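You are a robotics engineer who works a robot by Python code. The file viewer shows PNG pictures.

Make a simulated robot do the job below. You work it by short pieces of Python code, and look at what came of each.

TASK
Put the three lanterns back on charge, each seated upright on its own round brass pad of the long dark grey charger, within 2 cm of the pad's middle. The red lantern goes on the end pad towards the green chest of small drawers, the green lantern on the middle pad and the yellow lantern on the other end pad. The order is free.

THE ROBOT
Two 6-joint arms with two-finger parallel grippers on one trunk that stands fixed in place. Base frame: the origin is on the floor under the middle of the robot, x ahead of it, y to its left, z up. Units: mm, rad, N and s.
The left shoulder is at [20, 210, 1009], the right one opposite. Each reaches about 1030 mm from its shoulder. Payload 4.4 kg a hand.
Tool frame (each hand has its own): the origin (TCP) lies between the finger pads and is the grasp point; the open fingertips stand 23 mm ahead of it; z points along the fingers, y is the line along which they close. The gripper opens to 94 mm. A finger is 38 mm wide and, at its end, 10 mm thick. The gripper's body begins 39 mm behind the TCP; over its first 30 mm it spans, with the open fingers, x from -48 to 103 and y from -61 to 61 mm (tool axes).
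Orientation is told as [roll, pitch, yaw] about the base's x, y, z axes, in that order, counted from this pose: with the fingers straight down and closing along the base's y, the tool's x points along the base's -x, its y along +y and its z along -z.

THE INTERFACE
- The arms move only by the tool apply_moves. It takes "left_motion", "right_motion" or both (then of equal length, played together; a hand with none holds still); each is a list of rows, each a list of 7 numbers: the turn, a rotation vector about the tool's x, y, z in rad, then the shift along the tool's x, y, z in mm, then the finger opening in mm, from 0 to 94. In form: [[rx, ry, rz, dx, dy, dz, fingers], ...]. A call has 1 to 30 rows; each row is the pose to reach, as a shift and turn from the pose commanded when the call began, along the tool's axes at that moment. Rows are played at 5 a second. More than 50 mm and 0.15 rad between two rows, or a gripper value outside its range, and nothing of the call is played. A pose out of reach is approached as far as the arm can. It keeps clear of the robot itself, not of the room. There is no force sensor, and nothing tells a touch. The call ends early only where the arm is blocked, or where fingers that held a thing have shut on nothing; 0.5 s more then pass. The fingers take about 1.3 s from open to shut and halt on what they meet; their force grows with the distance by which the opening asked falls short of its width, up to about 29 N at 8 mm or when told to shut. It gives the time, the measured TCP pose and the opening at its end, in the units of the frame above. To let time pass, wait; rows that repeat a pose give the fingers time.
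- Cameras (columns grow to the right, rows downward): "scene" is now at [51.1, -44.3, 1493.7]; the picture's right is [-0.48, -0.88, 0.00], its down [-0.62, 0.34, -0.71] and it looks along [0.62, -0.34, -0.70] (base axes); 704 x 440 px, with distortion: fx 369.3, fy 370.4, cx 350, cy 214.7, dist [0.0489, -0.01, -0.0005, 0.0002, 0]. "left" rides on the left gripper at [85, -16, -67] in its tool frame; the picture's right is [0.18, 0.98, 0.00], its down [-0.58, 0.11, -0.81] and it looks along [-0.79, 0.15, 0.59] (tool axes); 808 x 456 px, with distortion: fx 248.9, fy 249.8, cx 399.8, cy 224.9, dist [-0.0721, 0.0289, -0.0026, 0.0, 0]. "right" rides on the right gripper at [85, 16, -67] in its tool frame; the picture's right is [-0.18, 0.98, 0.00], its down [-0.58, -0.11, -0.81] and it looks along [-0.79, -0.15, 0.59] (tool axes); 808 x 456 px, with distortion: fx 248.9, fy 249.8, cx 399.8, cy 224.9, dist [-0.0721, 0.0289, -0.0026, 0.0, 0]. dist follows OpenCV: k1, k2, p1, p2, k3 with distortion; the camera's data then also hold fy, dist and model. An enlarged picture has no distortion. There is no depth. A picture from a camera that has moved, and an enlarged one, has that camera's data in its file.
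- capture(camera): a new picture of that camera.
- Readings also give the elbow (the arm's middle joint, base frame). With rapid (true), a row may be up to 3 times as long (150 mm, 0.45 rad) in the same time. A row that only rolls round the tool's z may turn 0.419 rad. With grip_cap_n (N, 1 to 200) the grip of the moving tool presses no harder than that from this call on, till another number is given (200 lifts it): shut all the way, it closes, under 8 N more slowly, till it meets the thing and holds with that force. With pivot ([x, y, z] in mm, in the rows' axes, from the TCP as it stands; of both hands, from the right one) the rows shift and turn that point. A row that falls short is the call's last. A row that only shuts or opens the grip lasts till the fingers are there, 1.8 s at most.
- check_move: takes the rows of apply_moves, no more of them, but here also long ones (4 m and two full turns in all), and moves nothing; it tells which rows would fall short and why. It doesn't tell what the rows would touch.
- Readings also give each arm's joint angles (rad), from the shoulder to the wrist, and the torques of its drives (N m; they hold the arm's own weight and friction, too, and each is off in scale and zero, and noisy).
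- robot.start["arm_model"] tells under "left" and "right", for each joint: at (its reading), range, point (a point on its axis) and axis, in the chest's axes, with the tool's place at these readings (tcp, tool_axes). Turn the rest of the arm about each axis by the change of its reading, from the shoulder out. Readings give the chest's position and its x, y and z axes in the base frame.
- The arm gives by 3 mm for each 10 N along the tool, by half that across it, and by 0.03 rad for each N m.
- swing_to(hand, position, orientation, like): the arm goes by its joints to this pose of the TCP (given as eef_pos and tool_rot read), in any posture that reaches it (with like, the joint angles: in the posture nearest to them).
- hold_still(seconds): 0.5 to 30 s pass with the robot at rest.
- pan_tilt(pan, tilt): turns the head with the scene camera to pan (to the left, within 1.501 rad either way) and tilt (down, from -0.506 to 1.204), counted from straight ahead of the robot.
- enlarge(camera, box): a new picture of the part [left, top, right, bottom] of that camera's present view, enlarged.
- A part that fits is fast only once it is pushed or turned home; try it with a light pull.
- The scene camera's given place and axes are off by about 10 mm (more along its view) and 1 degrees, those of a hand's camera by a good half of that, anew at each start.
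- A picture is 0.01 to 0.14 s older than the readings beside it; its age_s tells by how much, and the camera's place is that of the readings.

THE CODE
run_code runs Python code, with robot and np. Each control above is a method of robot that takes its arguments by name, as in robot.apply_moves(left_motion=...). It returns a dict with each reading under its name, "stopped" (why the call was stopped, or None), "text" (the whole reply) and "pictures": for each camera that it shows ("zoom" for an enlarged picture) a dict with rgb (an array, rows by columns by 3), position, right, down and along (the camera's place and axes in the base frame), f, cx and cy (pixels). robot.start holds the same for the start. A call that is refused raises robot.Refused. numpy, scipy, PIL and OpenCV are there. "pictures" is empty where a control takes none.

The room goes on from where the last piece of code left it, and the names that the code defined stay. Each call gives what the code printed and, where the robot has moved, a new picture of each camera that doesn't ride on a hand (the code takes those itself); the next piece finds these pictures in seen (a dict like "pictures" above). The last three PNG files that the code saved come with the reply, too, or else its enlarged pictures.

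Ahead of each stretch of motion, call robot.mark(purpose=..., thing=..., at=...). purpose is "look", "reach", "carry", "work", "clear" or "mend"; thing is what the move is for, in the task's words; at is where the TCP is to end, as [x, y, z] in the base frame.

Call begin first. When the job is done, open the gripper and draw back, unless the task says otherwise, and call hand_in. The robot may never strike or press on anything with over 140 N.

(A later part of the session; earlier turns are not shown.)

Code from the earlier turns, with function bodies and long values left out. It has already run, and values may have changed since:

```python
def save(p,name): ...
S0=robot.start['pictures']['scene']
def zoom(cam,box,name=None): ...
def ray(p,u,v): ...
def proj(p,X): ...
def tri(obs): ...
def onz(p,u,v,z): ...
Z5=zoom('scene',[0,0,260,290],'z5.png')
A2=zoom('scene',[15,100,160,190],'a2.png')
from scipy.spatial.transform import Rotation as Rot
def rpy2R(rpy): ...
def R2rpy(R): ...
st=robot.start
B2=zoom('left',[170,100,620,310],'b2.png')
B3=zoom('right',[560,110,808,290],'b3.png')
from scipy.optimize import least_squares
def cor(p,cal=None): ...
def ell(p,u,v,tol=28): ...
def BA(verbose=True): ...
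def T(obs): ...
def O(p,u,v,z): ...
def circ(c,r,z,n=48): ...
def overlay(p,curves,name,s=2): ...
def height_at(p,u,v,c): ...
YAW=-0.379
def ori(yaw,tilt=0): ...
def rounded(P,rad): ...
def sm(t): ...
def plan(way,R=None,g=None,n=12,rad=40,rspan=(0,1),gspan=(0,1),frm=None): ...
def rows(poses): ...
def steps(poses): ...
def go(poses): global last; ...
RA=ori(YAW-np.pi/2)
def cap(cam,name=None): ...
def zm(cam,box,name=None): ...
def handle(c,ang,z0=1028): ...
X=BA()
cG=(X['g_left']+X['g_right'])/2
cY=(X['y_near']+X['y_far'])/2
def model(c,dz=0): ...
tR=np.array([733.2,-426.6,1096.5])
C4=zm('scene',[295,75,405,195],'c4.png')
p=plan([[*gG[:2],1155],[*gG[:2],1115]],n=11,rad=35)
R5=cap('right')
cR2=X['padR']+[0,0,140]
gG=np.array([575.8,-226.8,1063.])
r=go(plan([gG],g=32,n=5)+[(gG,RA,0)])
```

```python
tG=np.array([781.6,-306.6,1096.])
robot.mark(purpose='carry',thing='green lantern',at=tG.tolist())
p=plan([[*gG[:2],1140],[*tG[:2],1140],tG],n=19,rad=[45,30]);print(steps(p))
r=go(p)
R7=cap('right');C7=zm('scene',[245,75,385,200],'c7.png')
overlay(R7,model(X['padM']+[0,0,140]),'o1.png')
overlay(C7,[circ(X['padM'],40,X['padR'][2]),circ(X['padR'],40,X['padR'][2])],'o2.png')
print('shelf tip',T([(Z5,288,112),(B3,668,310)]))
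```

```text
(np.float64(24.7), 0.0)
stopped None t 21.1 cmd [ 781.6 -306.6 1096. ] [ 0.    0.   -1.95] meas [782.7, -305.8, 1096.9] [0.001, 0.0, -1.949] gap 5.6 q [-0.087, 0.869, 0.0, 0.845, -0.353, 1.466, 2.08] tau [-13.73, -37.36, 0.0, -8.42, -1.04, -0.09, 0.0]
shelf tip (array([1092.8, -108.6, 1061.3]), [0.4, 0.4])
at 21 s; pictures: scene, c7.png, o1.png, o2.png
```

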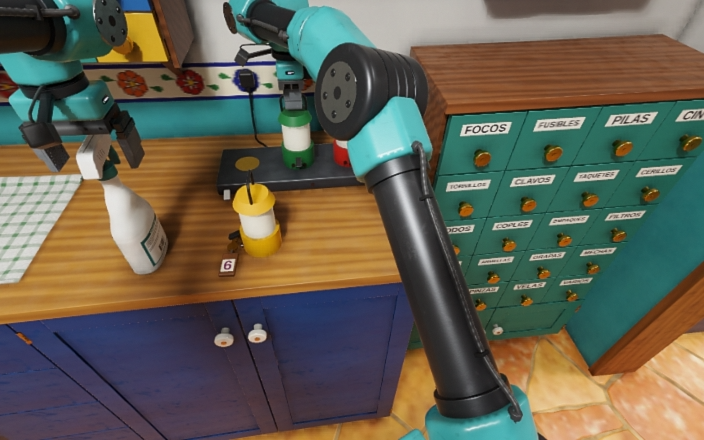

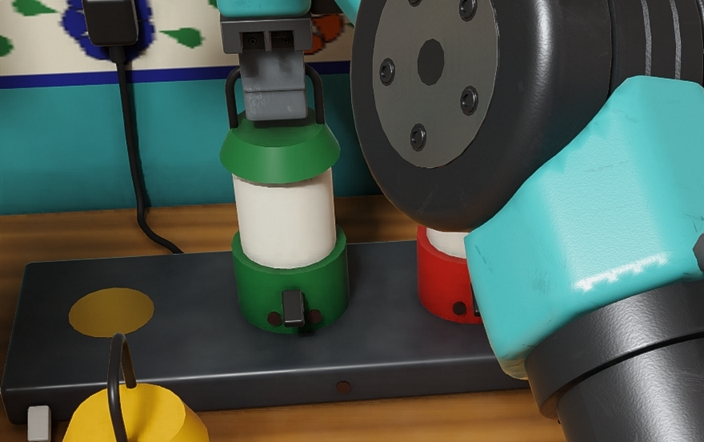

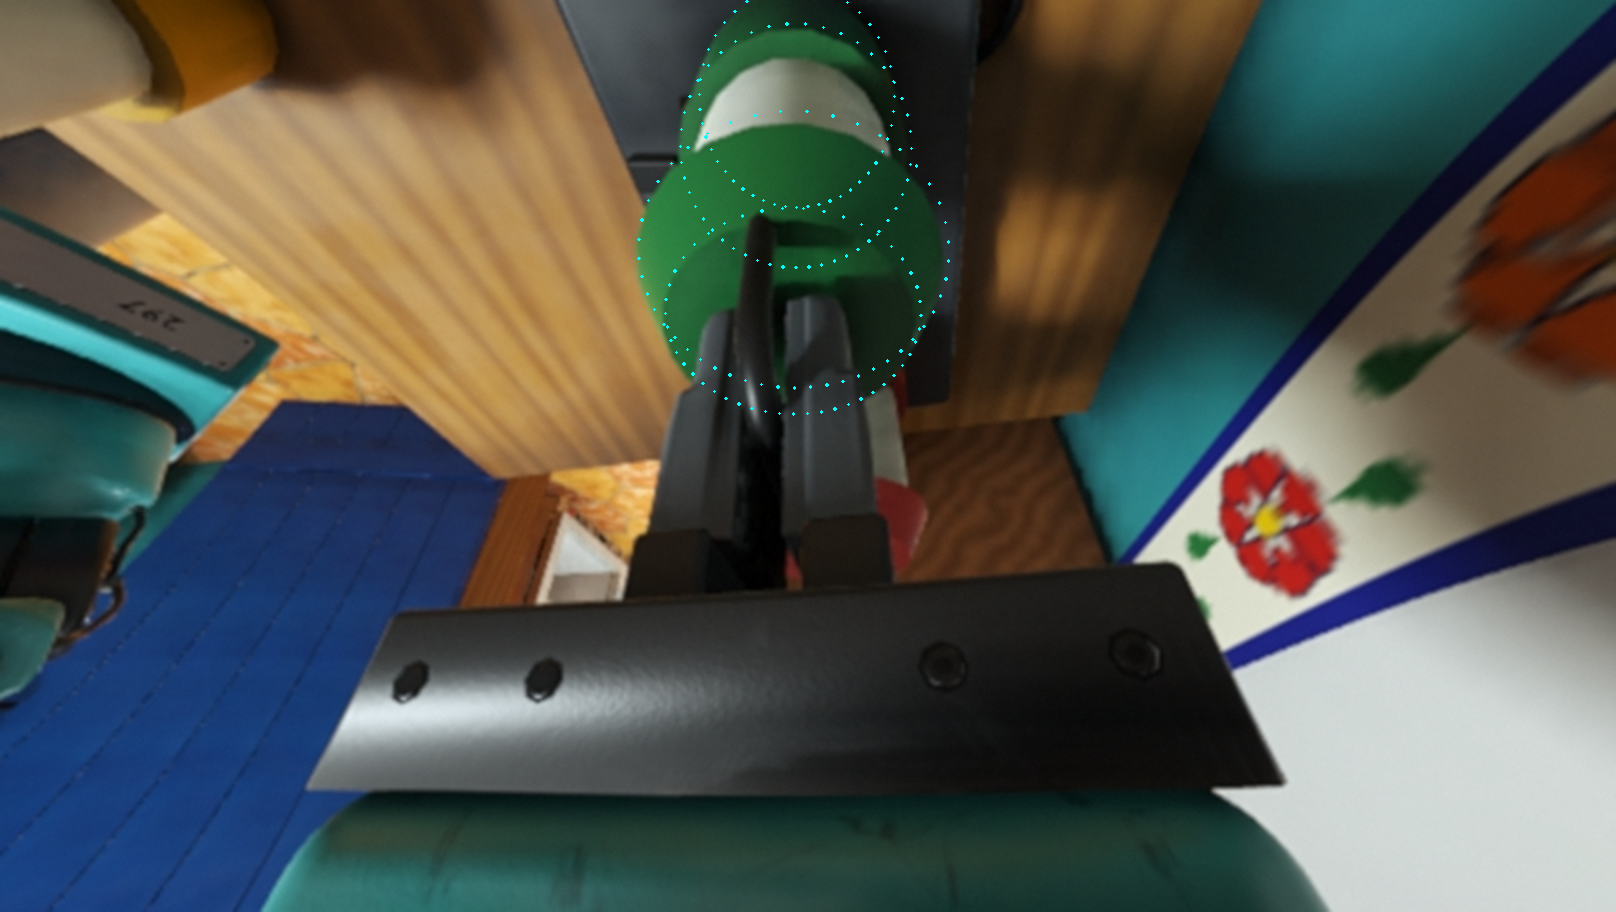

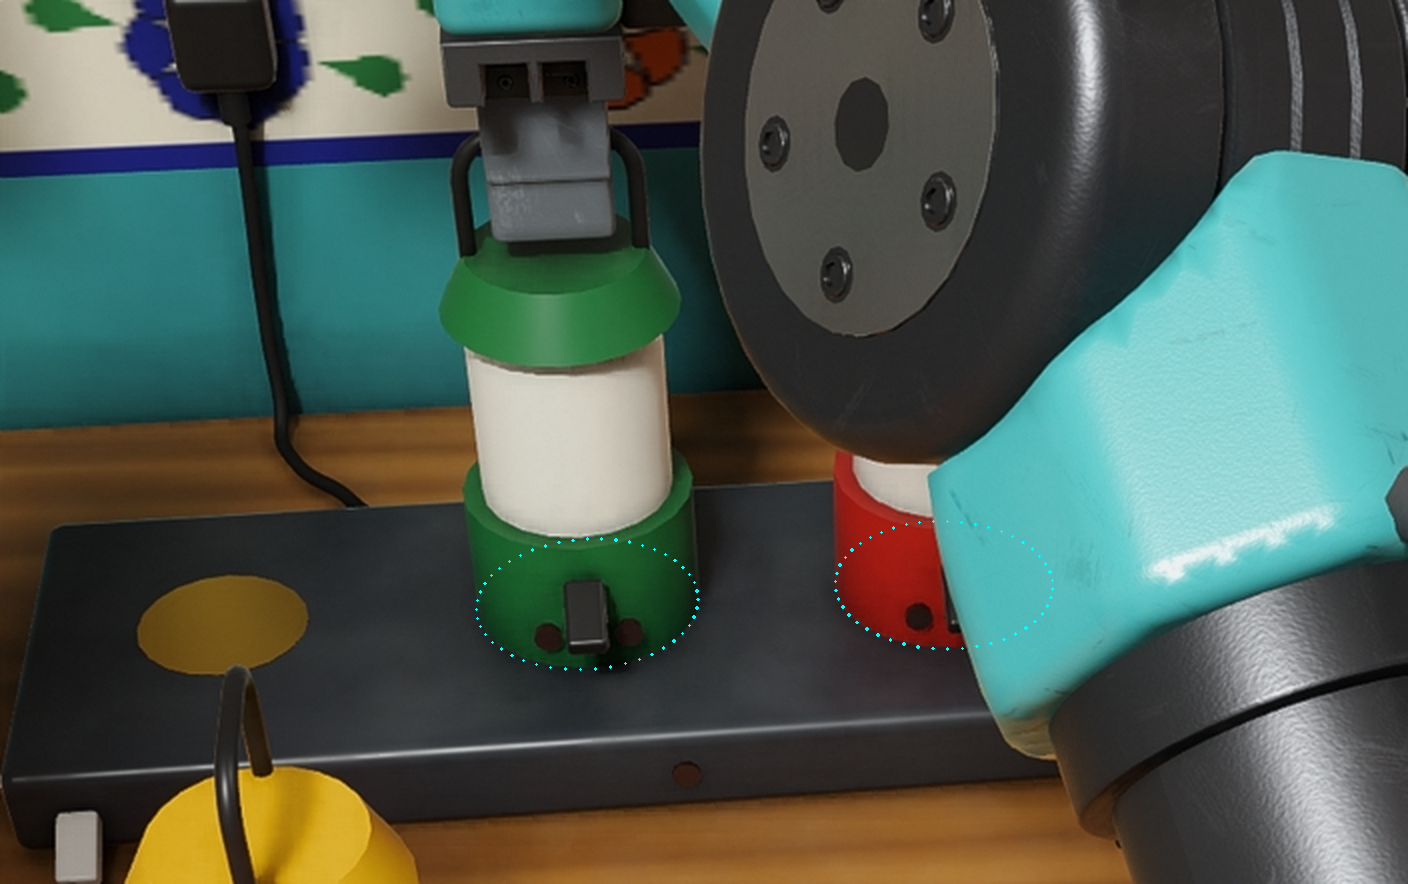

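```python
AM=robot.start['arm_model'];CH=np.array(st['chest position'])
def fk(h,q):
    m=AM[h];P=np.array(m['point'],float);A=np.array(m['axis'],float);t=np.array(m['tcp']);R=np.array(m['tool_axes']).T
    for i in range(7):
        if np.linalg.norm(A[i])<.5: continue
        Q=Rot.from_rotvec(A[i]/np.linalg.norm(A[i])*(q[i]-m['at'][i])).as_matrix();o=P[i].copy()
        P[i+1:]=(P[i+1:]-o)@Q.T+o;A[i+1:]=A[i+1:]@Q.T;t=Q@(t-o)+o;R=Q@R
    return t+CH,R,P+CH,A
def ik(h,p,R,q0):
    f=lambda q:np.r_[fk(h,q)[0]-p,200*Rot.from_matrix(fk(h,q)[1].T@R).as_rotvec(),q[2]]
    s=least_squares(f,q0);return s.x,s.cost
def along_axis(h,q,u,v):
    t,R,P,A=fk(h,q);o,d=ray(cor(S0),u,v)
    s=np.linalg.lstsq(np.stack([A[5],-d],1),o-P[5],rcond=None)
    return s[0].round(1),np.sqrt(s[1]).round(1),(P[5]+A[5]*s[0][0]).round(0)
print(along_axis('right',[-0.264,0.384,0,1.77,-0.382,1.112,2.403],224,66))
print(along_axis('right',[-0.066,0.246,0,1.848,-0.391,1.107,2.203],315,53))
qL=st['left_joint angles']
print(along_axis('left',qL,110,22))
print('spray head',T([(A2,329,260),(B2,498,248)]))
q0=np.array([-0.3,0.4,0,1.8,-0.4,1,1])
for tilt in (15,20,30,40):
  for z in (1065,1115,1140):
    q,c=ik('right',np.array([*cY[:2],z]),ori(YAW,np.radians(tilt)),q0);t,R,P,A=fk('right',q)
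    print(tilt,z,q.round(2),'wrist',P[5].round(),'axis',A[5].round(2),'elbow',P[3].round())
E1=zm('scene',[0,0,200,180],'e1.png');L8=cap('left','l8.png')
```

```text
(array([109.1, 541.8]), array([1.]), array([ 529., -127., 1291.]))
(array([107.6, 550.4]), array([1.3]), array([ 504., -245., 1296.]))
(array([-107.5,  531.2]), array([1.3]), array([ 547.,  -22., 1351.]))
spray head (array([ 639.2,   83.2, 1155.4]), [0.3, 0.3])
15 1065 [-0.4   0.44  0.    1.99 -0.74  0.79  1.29] wrist [ 543. -119. 1236.] axis [-0.76  0.6  -0.25] elbow [ 238. -263. 1421.]
15 1115 [-0.43  0.4  -0.    1.91 -0.66  0.91  1.2 ] wrist [ 543. -119. 1286.] axis [-0.71  0.67 -0.24] elbow [ 218. -266. 1430.]
15 1140 [-0.45  0.38 -0.    1.86 -0.63  0.96  1.17] wrist [ 543. -119. 1311.] axis [-0.68  0.69 -0.24] elbow [ 210. -267. 1434.]
20 1065 [-0.4   0.43 -0.    2.05 -0.9   0.74  1.43] wrist [ 529. -114. 1231.] axis [-0.81  0.48 -0.34] elbow [ 232. -266. 1423.]
20 1115 [-0.44  0.38 -0.    1.97 -0.79  0.85  1.32] wrist [ 529. -114. 1281.] axis [-0.75  0.57 -0.33] elbow [ 211. -269. 1433.]
20 1140 [-0.46  0.36 -0.    1.93 -0.75  0.9   1.27] wrist [ 529. -114. 1306.] axis [-0.72  0.61 -0.33] elbow [ 203. -270. 1436.]
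30 1065 [-0.38  0.4   0.    2.17 -1.27  0.69  1.75] wrist [ 503. -103. 1218.] axis [-0.86  0.15 -0.49] elbow [ 225. -274. 1426.]
30 1115 [-0.43  0.35  0.    2.09 -1.11  0.77  1.59] wrist [ 503. -103. 1268.] axis [-0.81  0.31 -0.5 ] elbow [ 201. -276. 1436.]
30 1140 [-0.46  0.33 -0.    2.05 -1.04  0.81  1.52] wrist [ 503. -103. 1293.] axis [-0.78  0.37 -0.5 ] elbow [ 192. -278. 1440.]
40 1065 [-0.35  0.4  -0.    2.25 -1.64  0.73  2.06] wrist [ 480.  -94. 1201.] axis [-0.8  -0.19 -0.57] elbow [ 225. -281. 1424.]
40 1115 [-0.41  0.34  0.    2.19 -1.46  0.76  1.88] wrist [ 480.  -94. 1251.] axis [-0.79 -0.01 -0.61] elbow [ 198. -283. 1436.]
40 1140 [-0.44  0.32 -0.    2.15 -1.38  0.79  1.8 ] wrist [ 480.  -94. 1276.] axis [-0.78  0.07 -0.63] elbow [ 186. -285. 1441.]
at 21 s; pictures: e1.png, l8.png
```

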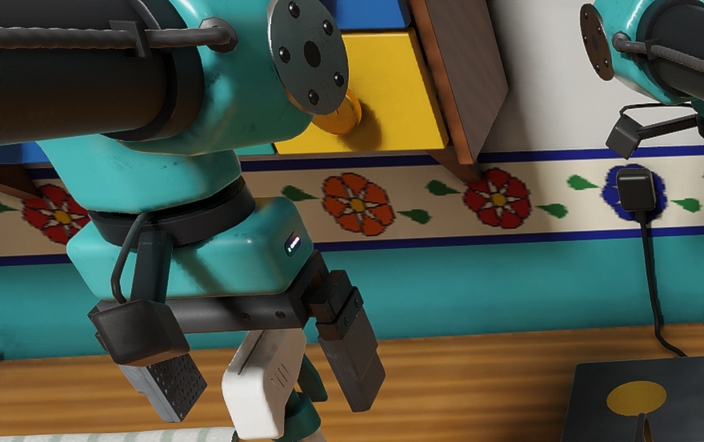

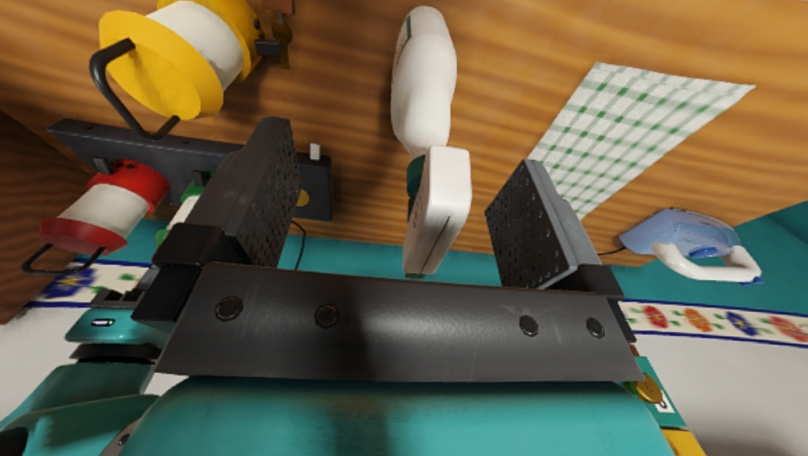

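```python
def balls(h,q):
    t,R,P,A=fk(h,q);s=1 if h=='right' else -1;W=P[5];a=A[5]*s;B=[]
    def seg(p,q_,r,n=8):
        for k in np.linspace(0,1,n): B.append([*(p+(q_-p)*k),r])
    seg(W,W+72*a,48);seg(W+60*a,P[4]+30*a,48,14);seg(P[4],P[3],70);seg(W,t-R[:,2]*80,65);seg(t+R@[95,16*s,-75],t+R@[40,16*s,-100],30)
    for y in (-50,50): seg(t+R@[0,y,10],t+R@[0,y,-50],22)
    return np.array(B)
BL=balls('left',qL)
def clear(poses,q0):
    out=[];qs=[]
    for p,R,g in poses:
        q0,c=ik('right',p,R,q0);B=balls('right',q0);qs.append(q0)
        out.append((np.linalg.norm(B[:,None,:3]-BL[None,:,:3],axis=2)-B[:,3:4]-BL[:,3]).min())
    return np.round(out).astype(int),np.array(qs)
tY=np.array([828.4,-185.2,1098.]);gY=np.array([584.0,-136.0,1065.])
for tilt in (20,25,30,35):
    Rt=ori(YAW,np.radians(tilt));pre=gY-Rt[:,2]*0+[0,0,50]
    f={'p':np.array([*tG[:2],1150]),'R':RA,'g':40}
    pa=plan([[600,-215,1150],pre+[0,0,12],pre],Rt,n=19,rad=[70,12],frm=f)
    ca,qa=clear(pa,np.array(r['right_joint angles']))
    f={'p':gY,'R':Rt,'g':0}
    pb=plan([[*gY[:2],1125],[*tY[:2],1128],tY],n=19,rad=[45,25],frm=f)
    cb,qb=clear(pb,qa[-1])
    pc=plan([[*gY[:2],1100],[660,-190,1122],[*tY[:2],1130],tY],n=19,rad=[28,50,25],frm=f)
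    cc,qc=clear(pc,qa[-1])
    print(tilt,'\n',ca,'\n',cb,'\n',cc,qc[-1].round(2))
```

```text
20 
 [147 146 145 141 135 127 117  99  81  67  56  50  47  45  38  30  28  30
  32] 
 [59 55 48 39 31 28 27 23 24 32 38 44 49 53 57 62 65 68 69] 
 [59 55 48 43 44 51 50 48 49 53 57 58 58 59 59 62 65 68 69] [-0.25  0.87  0.    1.03 -0.61  1.09  0.82]
25 
 [147 146 144 140 134 125 114  94  77  64  57  54  55  47  37  31  30  33
  34] 
 [59 59 51 42 32 27 28 34 33 36 39 45 50 54 58 63 67 70 71] 
 [59 59 52 46 45 50 57 60 57 57 59 59 59 59 60 63 67 70 71] [-0.25  0.84 -0.    1.14 -0.71  0.98  0.91]
30 
 [147 146 144 139 132 123 111  90  73  63  59  60  56  45  38  33  34  38
  39] 
 [59 59 57 47 36 29 28 32 39 39 41 44 50 58 61 66 71 75 76] 
 [59 59 57 50 48 51 56 62 68 64 61 60 62 63 63 67 71 75 76] [-0.25  0.81 -0.    1.24 -0.84  0.88  1.02]
35 
 [147 146 143 138 131 120 107  86  71  63  62  64  53  45  40  37  39  44
  46] 
 [60 60 59 54 42 33 30 32 37 45 43 46 52 58 65 73 77 79 80] 
 [60 60 60 57 53 54 57 61 66 70 64 62 63 64 69 74 77 79 80] [-0.25  0.78 -0.    1.33 -0.99  0.79  1.16]
at 21 s; pictures: none, as the robot has not moved
```

```python
RY=ori(YAW,np.radians(25))
pre=np.array([587.,-137.2,1112.])
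f={'p':np.array([*tG[:2],1150.]),'R':RA,'g':40}
pa=plan([[640,-200,1142],pre],RY,n=18,rad=80,frm=f)
print(clear(pa,np.array(r['right_joint angles']))[0])
robot.mark(purpose='clear',thing='green lantern',at=[*map(float,tG[:2]),1150.])
go([(tG,RA,40)]+plan([[*tG[:2],1150]],n=4,frm={'p':tG,'R':RA,'g':40}))
print(steps(pa))
robot.mark(purpose='reach',thing='yellow lantern',at=gY.tolist())
r=go(pa)
R9=cap('right');L9=zm('left',[0,0,350,230]);C9=zm('scene',[190,80,400,270],'c9.png')
overlay(R9,model(cY)+handle(cY,YAW,cY[2])+[circ(X['padL'],30,X['padL'][2])]+model(X['padM']+[0,0,140])+model(cR2),'o1.png')
overlay(L9,model(cY)+handle(cY,YAW,cY[2]),'o2.png')
```

```text
[146 145 141 136 127 116 102  84  64  49  41  41  45  39  36  36  36  36]
stopped None t 23.2 cmd [ 781.6 -306.6 1150. ] [ 0.    0.   -1.95] meas [782.1, -306.5, 1150.6] [0.003, 0.0, -1.949] gap 39.6 q [-0.112, 0.894, 0.0, 0.663, -0.351, 1.621, 2.049] tau [-14.04, -36.8, 0.08, -9.56, -1.22, -0.39, 0.05]
(np.float64(21.8), 0.134)
stopped None t 27.1 cmd [ 587.  -137.2 1112. ] [ 0.    -0.436 -0.379] meas [587.5, -135.8, 1111.2] [-0.002, -0.434, -0.383] gap 39.6 q [-0.435, 0.375, 0.0, 2.03, -0.944, 0.799, 1.449] tau [-8.35, -20.81, 0.41, -9.44, -1.04, -0.43, 0.03]
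at 27 s; pictures: scene, c9.png, o1.png, o2.png
```

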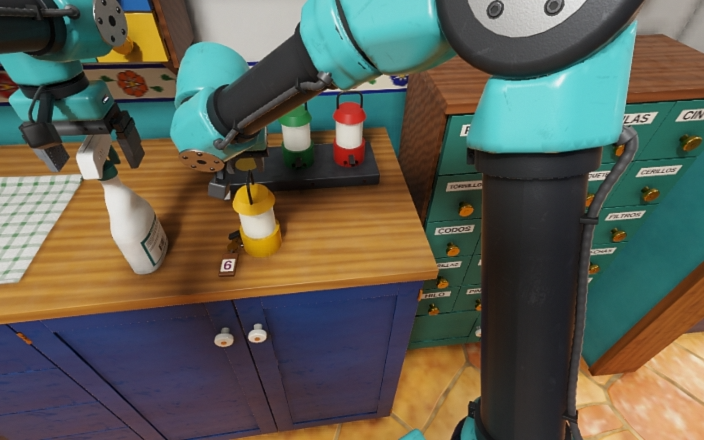

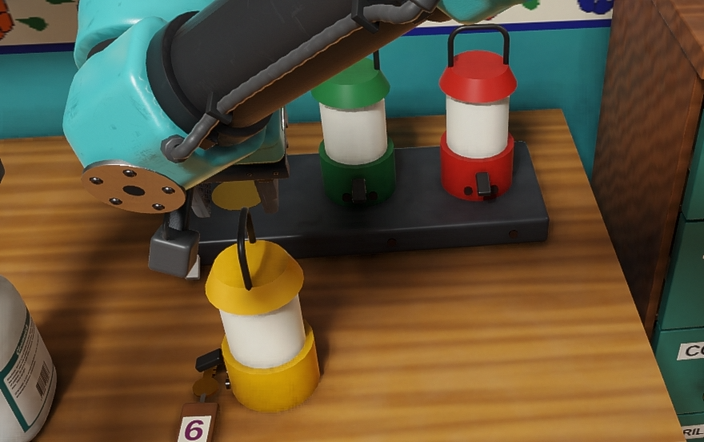

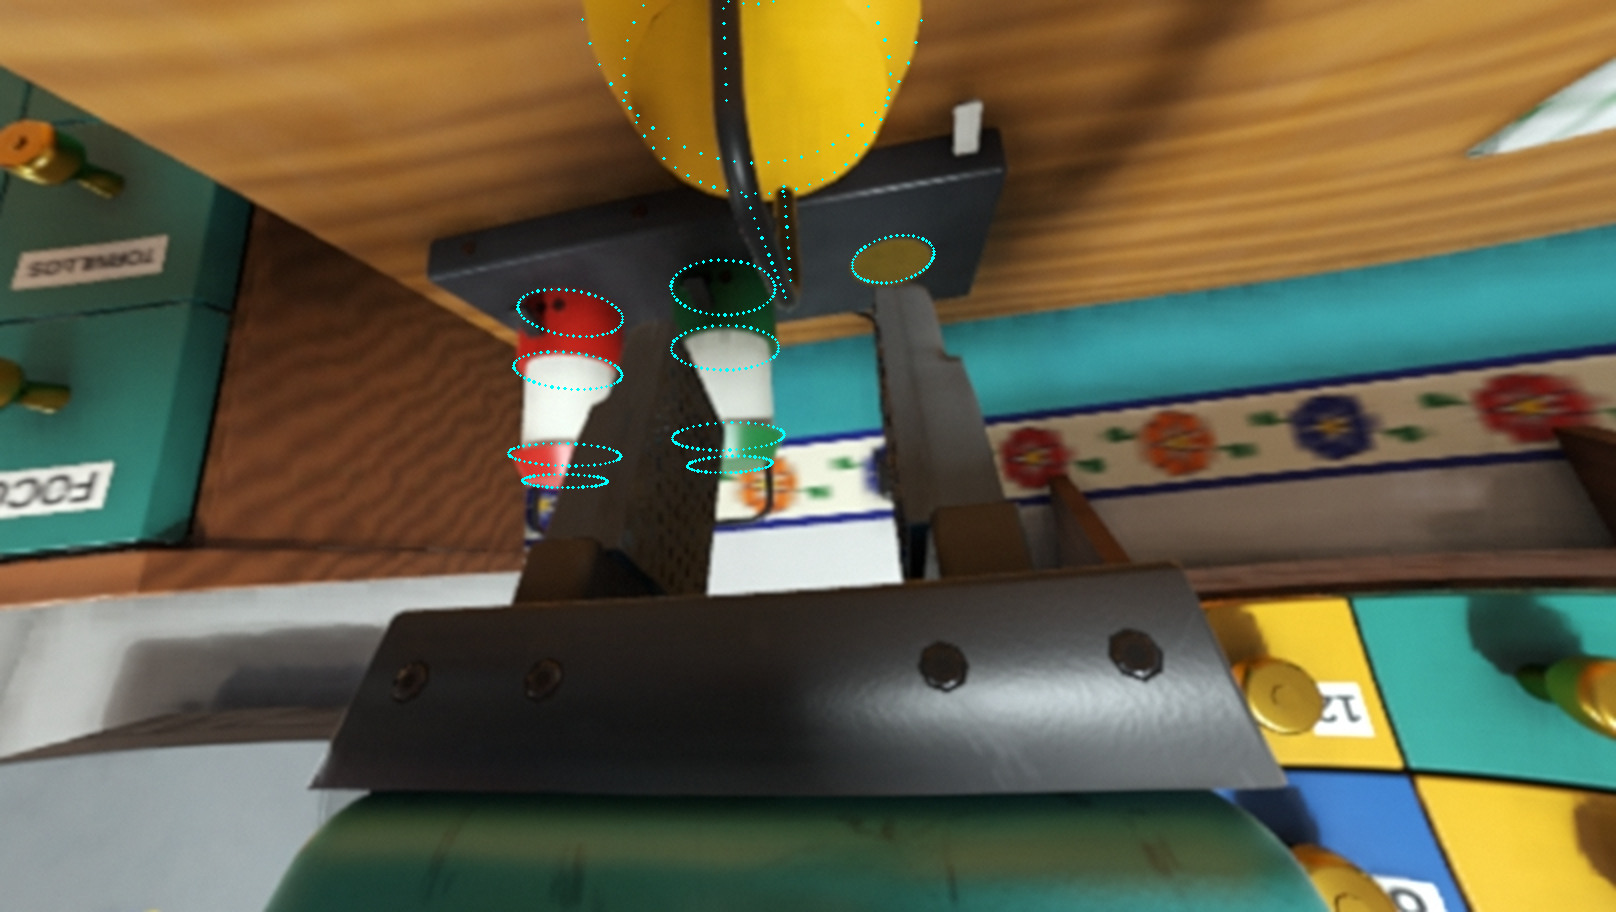

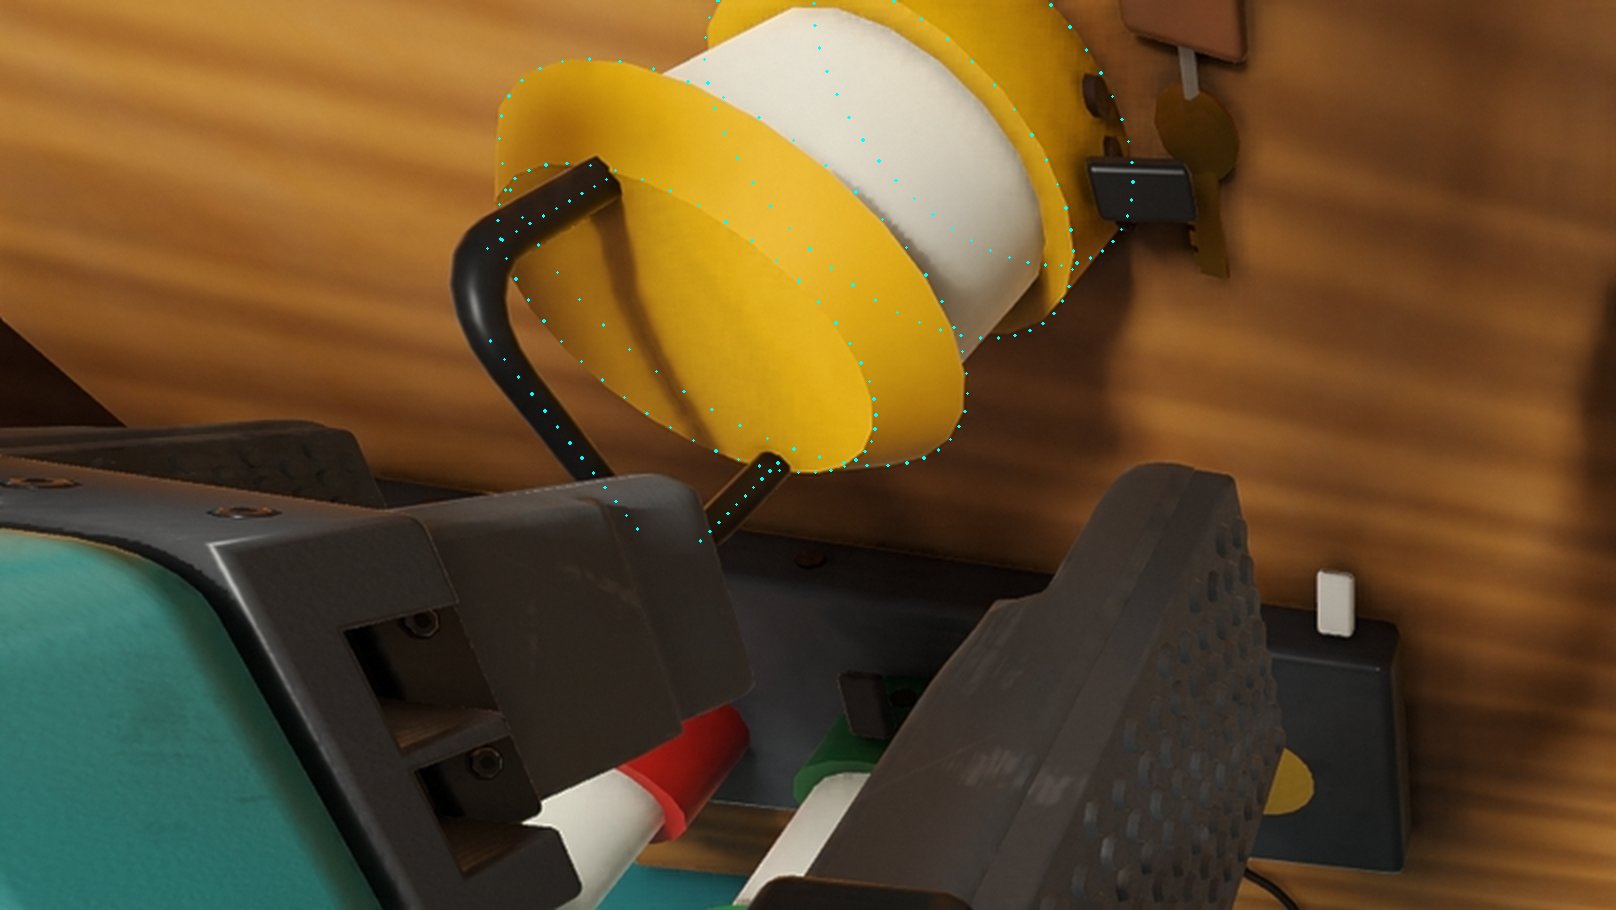

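```python
gY=np.array([586.,-137.2,1066.])
robot.mark(purpose='reach',thing='yellow lantern',at=gY.tolist())
r=go(plan([gY],g=32,n=5)+[(gY,RY,0)]);grip=r
R10=cap('right','r10.png');L10=zm('left',[0,0,350,230])
overlay(L10,model(cY)+handle(cY,YAW,cY[2]),'o2.png')
tY=np.array([*(X['padL'][:2]+gY[:2]-cY[:2]),1099.])
pc=plan([[*gY[:2],1108],[660,-185,1126],[*tY[:2],1132],tY],n=19,rad=[30,50,25])
print(tY,steps(pc),clear(pc,np.array(r['right_joint angles']))[0]);print(np.round([p[0] for p in pc]))
print(robot.check_move(right_motion=rows(pc))['text'])
```

```text
stopped None t 29.1 cmd [ 586.  -137.2 1066. ] [ 0.    -0.436 -0.379] meas [587.5, -136.7, 1066.3] [-0.003, -0.434, -0.385] gap 5.8 q [-0.394, 0.415, 0.0, 2.105, -1.068, 0.716, 1.576] tau [-8.84, -21.39, -0.44, -8.84, -0.98, -0.38, 0.0]
[ 829.58509967 -186.07860729 1099.        ] (np.float64(24.7), 0.0) [60 58 51 44 41 45 52 54 51 52 56 57 58 59 60 64 67 70 71]
[[ 586. -137. 1069.]
 [ 586. -137. 1076.]
 [ 587. -138. 1087.]
 [ 591. -141. 1101.]
 [ 603. -148. 1111.]
 [ 620. -159. 1116.]
 [ 638. -170. 1120.]
 [ 660. -178. 1124.]
 [ 684. -183. 1126.]
 [ 709. -185. 1128.]
 [ 733. -185. 1129.]
 [ 757. -186. 1129.]
 [ 779. -186. 1130.]
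 [ 799. -186. 1131.]
 [ 817. -186. 1130.]
 [ 827. -186. 1120.]
 [ 830. -186. 1109.]
 [ 830. -186. 1102.]
 [ 830. -186. 1099.]]
every row is in reach
at 29 s; pictures: scene, r10.png, o2.png
```

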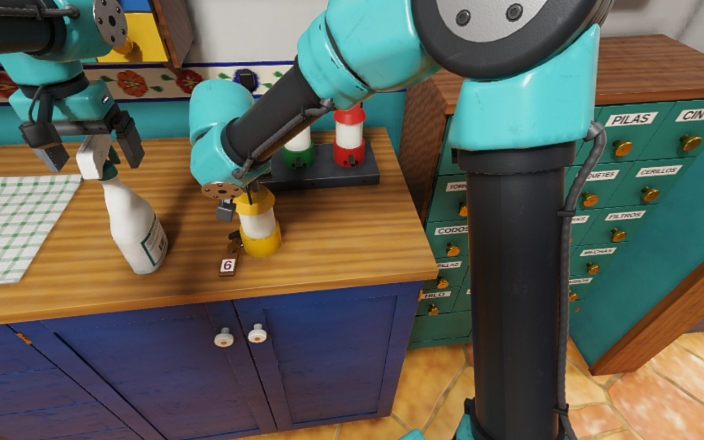

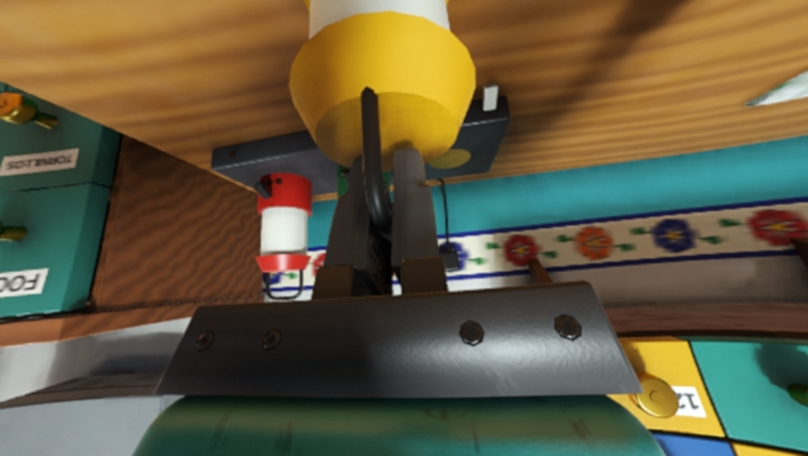

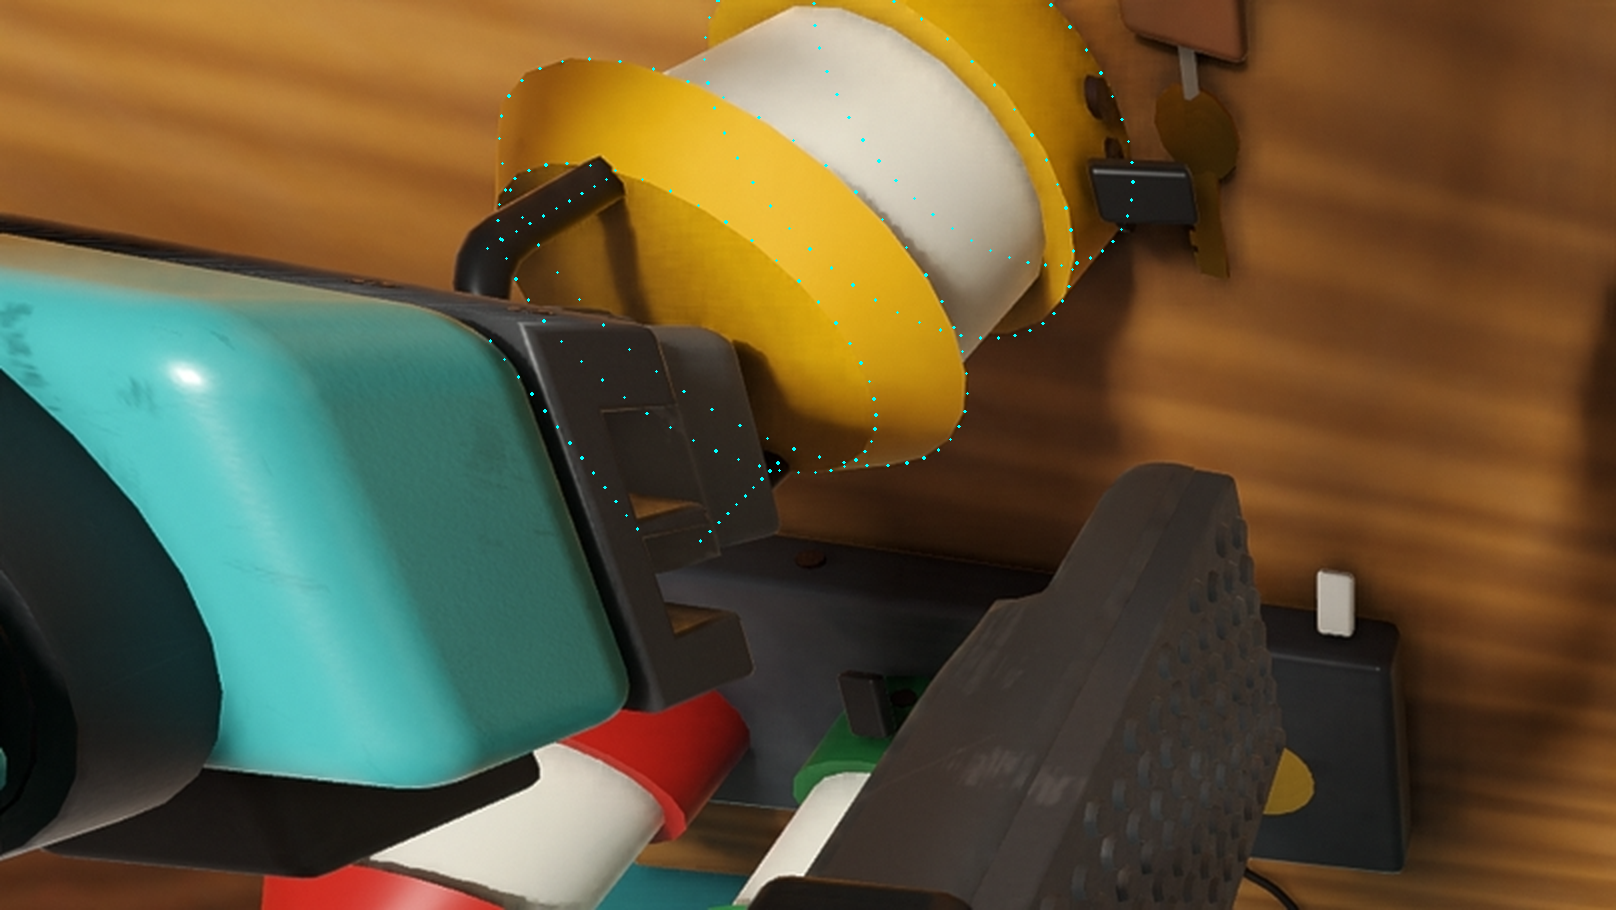

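```python
robot.mark(purpose='carry',thing='yellow lantern',at=tY.tolist())
r=go(pc)
R11=cap('right');C11=zm('scene',[195,75,335,205],'c11.png')
overlay(R11,model(X['padL']+[0,0,140]),'o1.png')
overlay(C11,[circ(X[k],40,X['padR'][2]) for k in ('padL','padM')],'o2.png')
```

```text
stopped None t 33.2 cmd [ 829.6 -186.1 1099. ] [ 0.    -0.436 -0.379] meas [830.1, -185.6, 1100.6] [-0.003, -0.435, -0.385] gap 5.8 q [-0.253, 0.841, 0.0, 1.122, -0.707, 0.991, 0.906] tau [-12.87, -33.22, 0.71, -8.24, -0.96, -0.33, 0.02]
at 33 s; pictures: scene, c11.png, o1.png, o2.png
```

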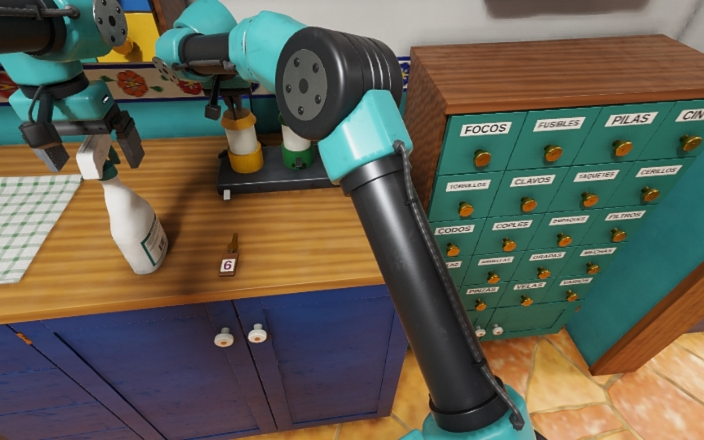

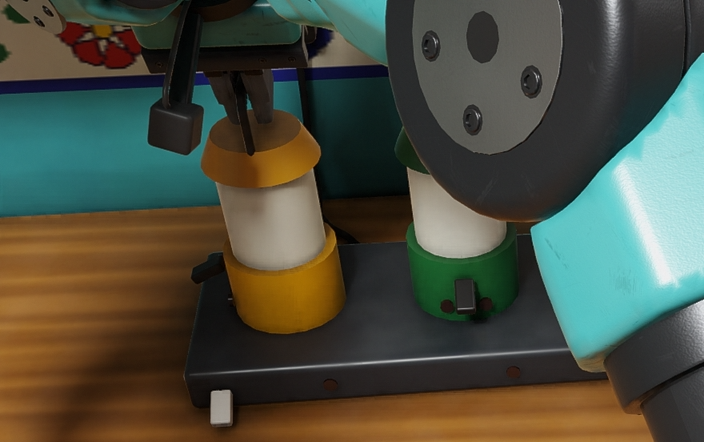

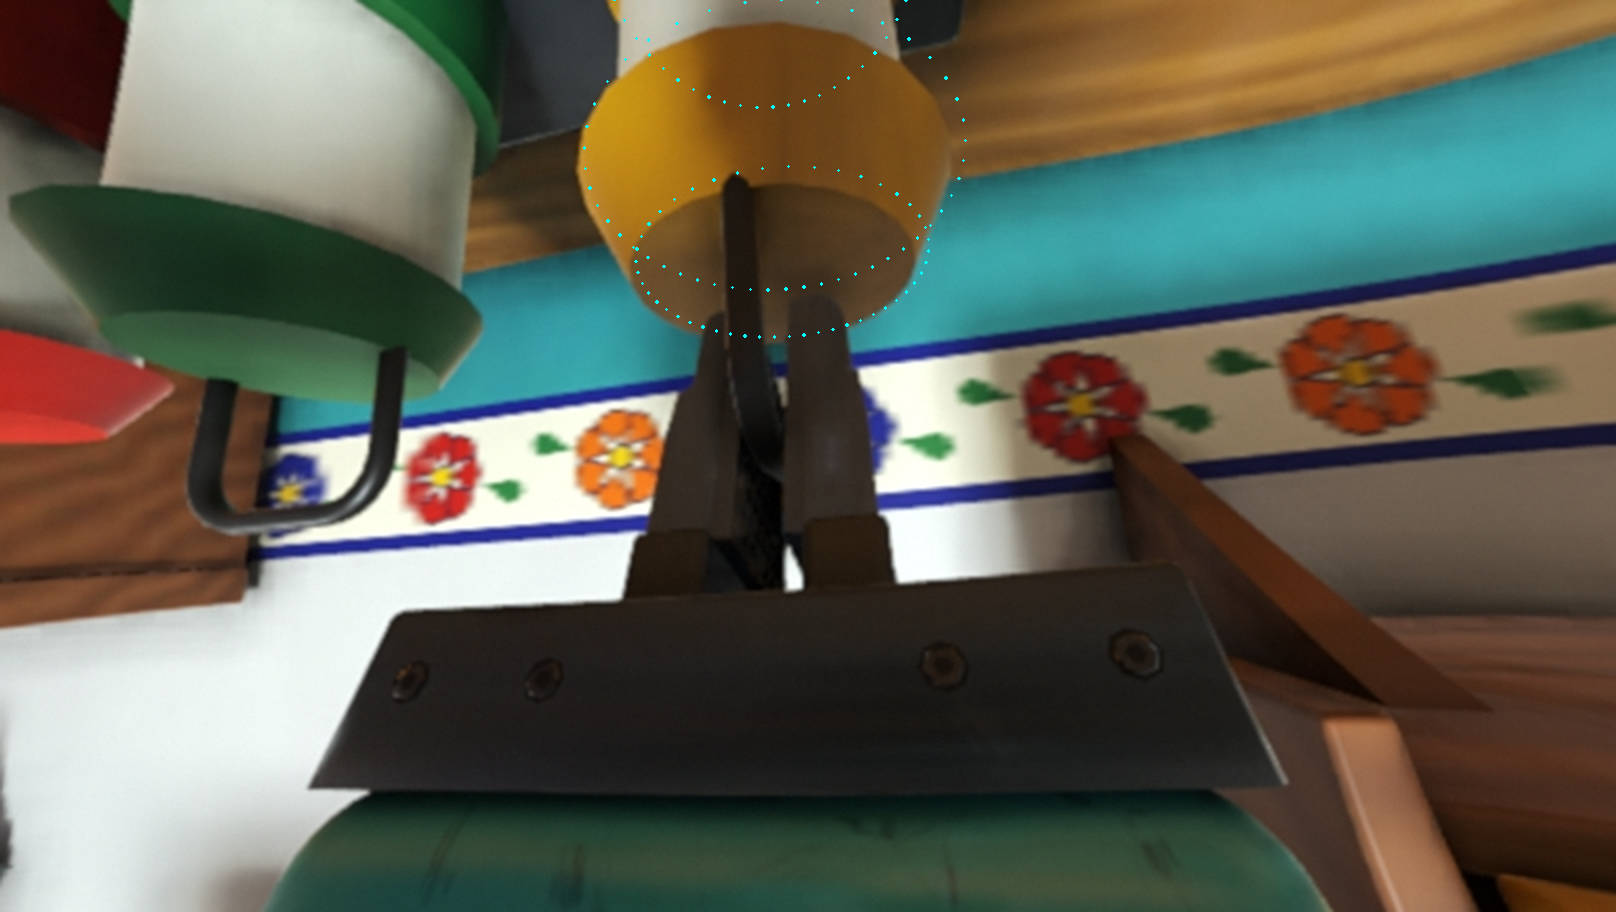

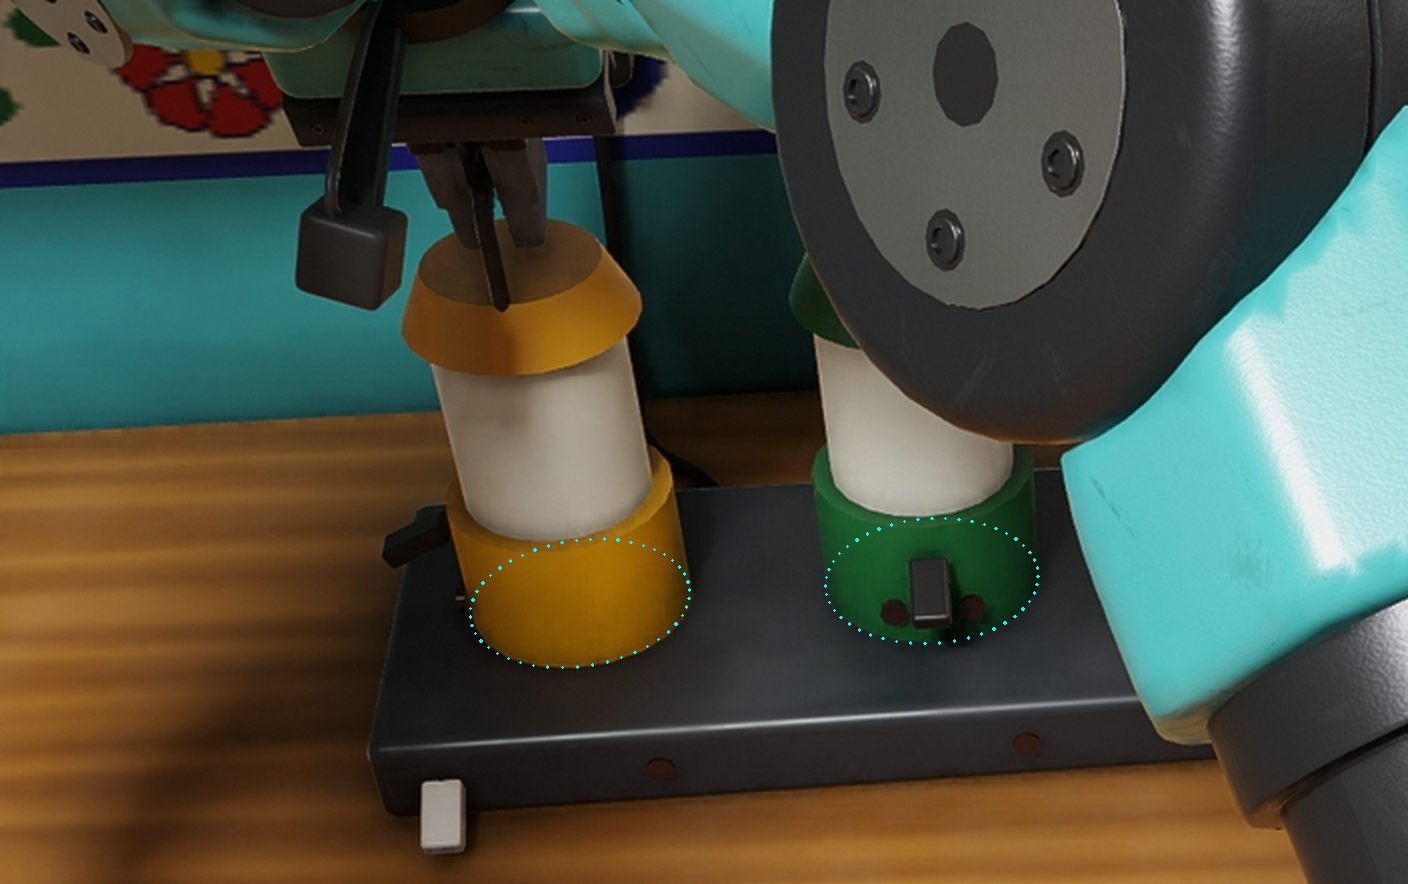

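```python
end=np.array([620.,-280.,1200.])
pd=[(tY,RY,40)]+plan([tY-RY[:,2]*85,end],g=94,n=13,rad=35,gspan=(0,.4),frm={'p':tY,'R':RY,'g':40})
cl=clear(pd,np.array(r['right_joint angles']))[0];print(cl,steps(pd));assert cl.min()>25
robot.mark(purpose='clear',thing='yellow lantern',at=end.tolist())
r=go(pd)
C12=zm('scene',[205,80,395,205],'c12.png');R12=cap('right')
M=sum([model(X[k]+[0,0,140]) for k in ('padL','padM','padR')],[])
overlay(C12,M,'o1.png');overlay(R12,M,'o2.png')
```

```text
[ 71  69  63  54  44  43  52  54  61  74  88 100 109 113] (np.float64(32.8), 0.0)
stopped None t 37.0 cmd [ 620. -280. 1200.] [ 0.    -0.436 -0.379] meas [621.1, -278.8, 1199.6] [-0.001, -0.437, -0.384] gap 93.6 q [-0.248, 0.274, 0.0, 1.787, -0.756, 0.911, 0.983] tau [-8.47, -18.86, -0.27, -9.82, -1.09, -0.45, -0.06]
at 37 s; pictures: scene, c12.png, o1.png, o2.png
```

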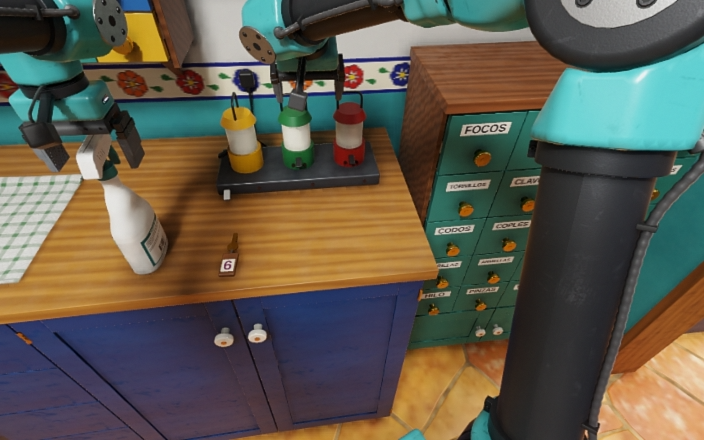

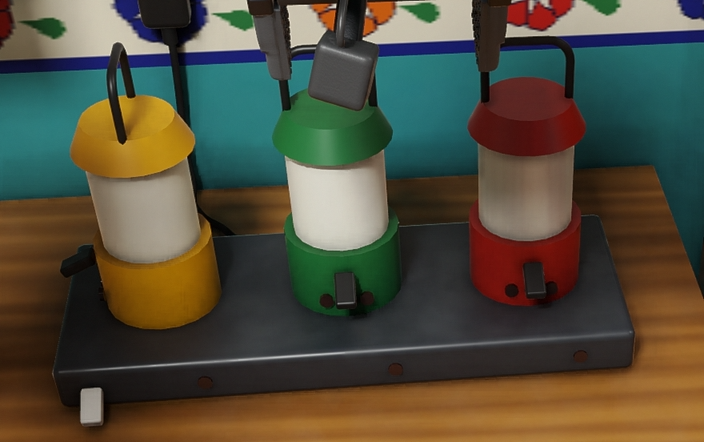

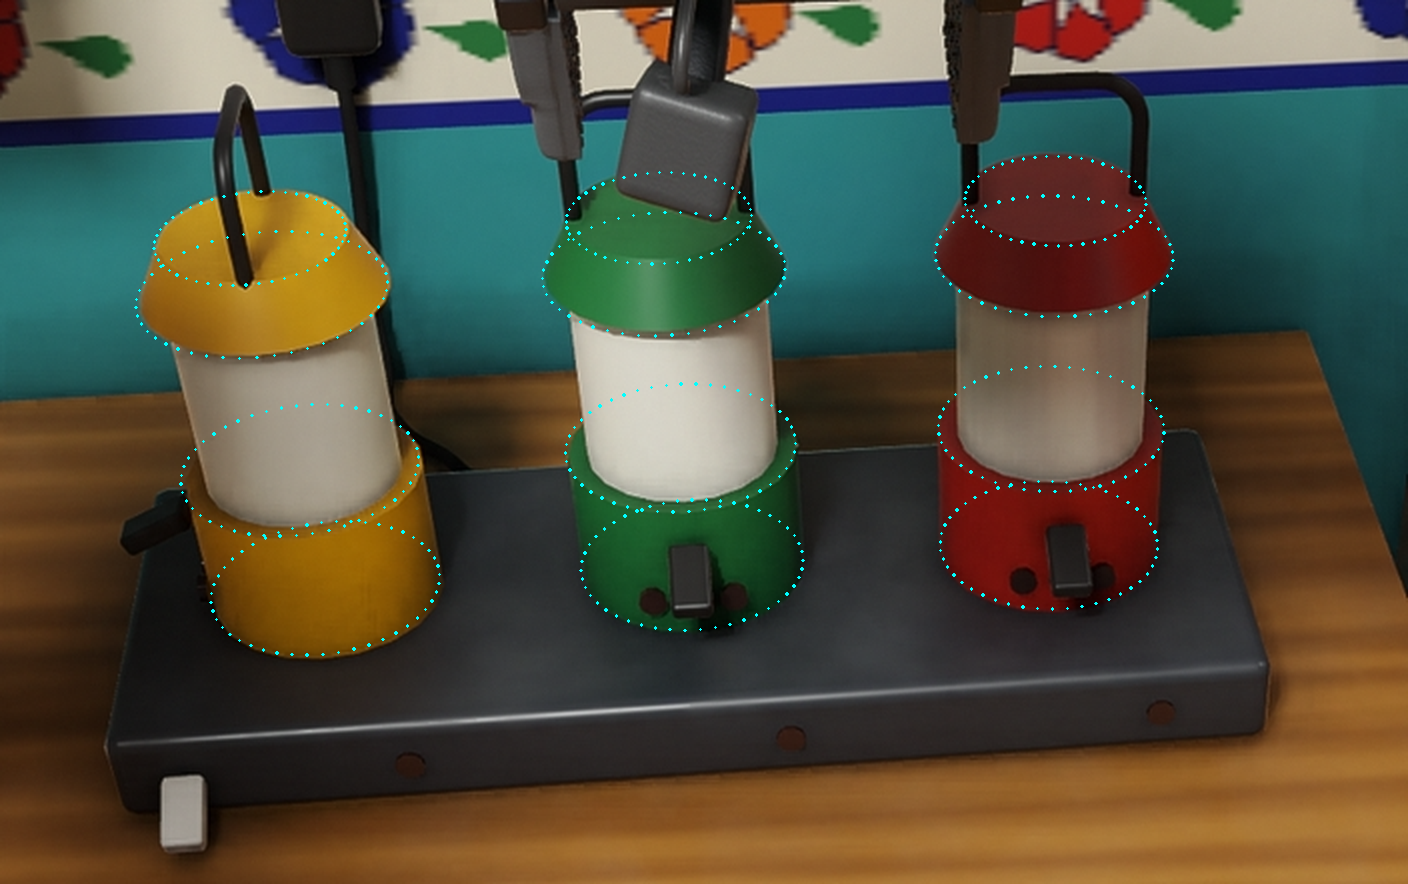

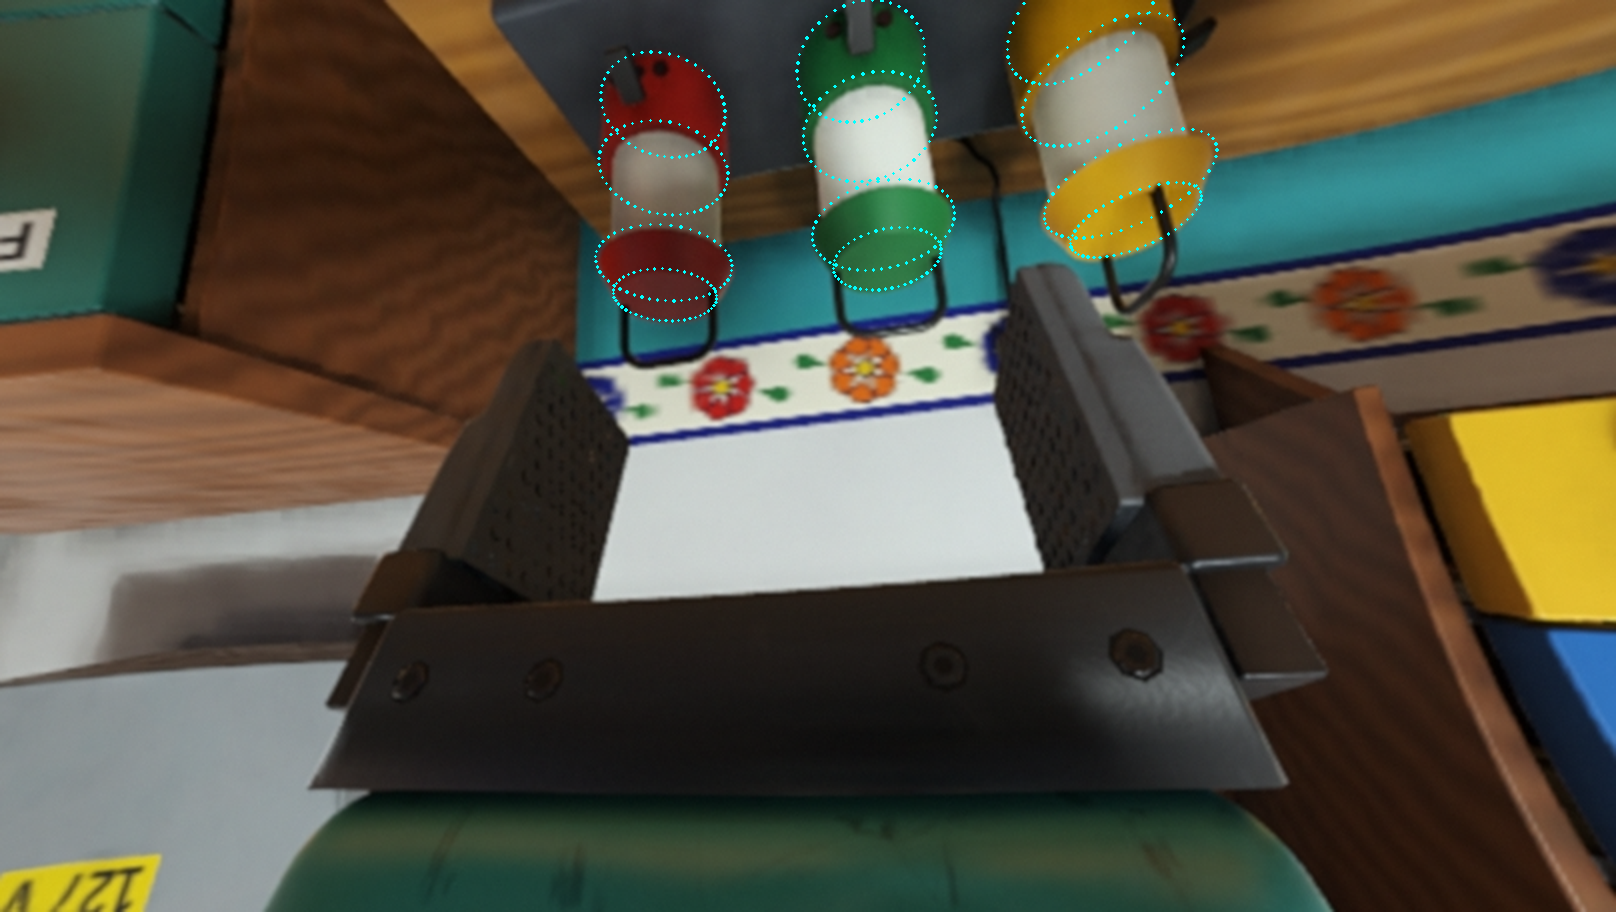

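Request:
hand_in()

```text
Handed in.
```

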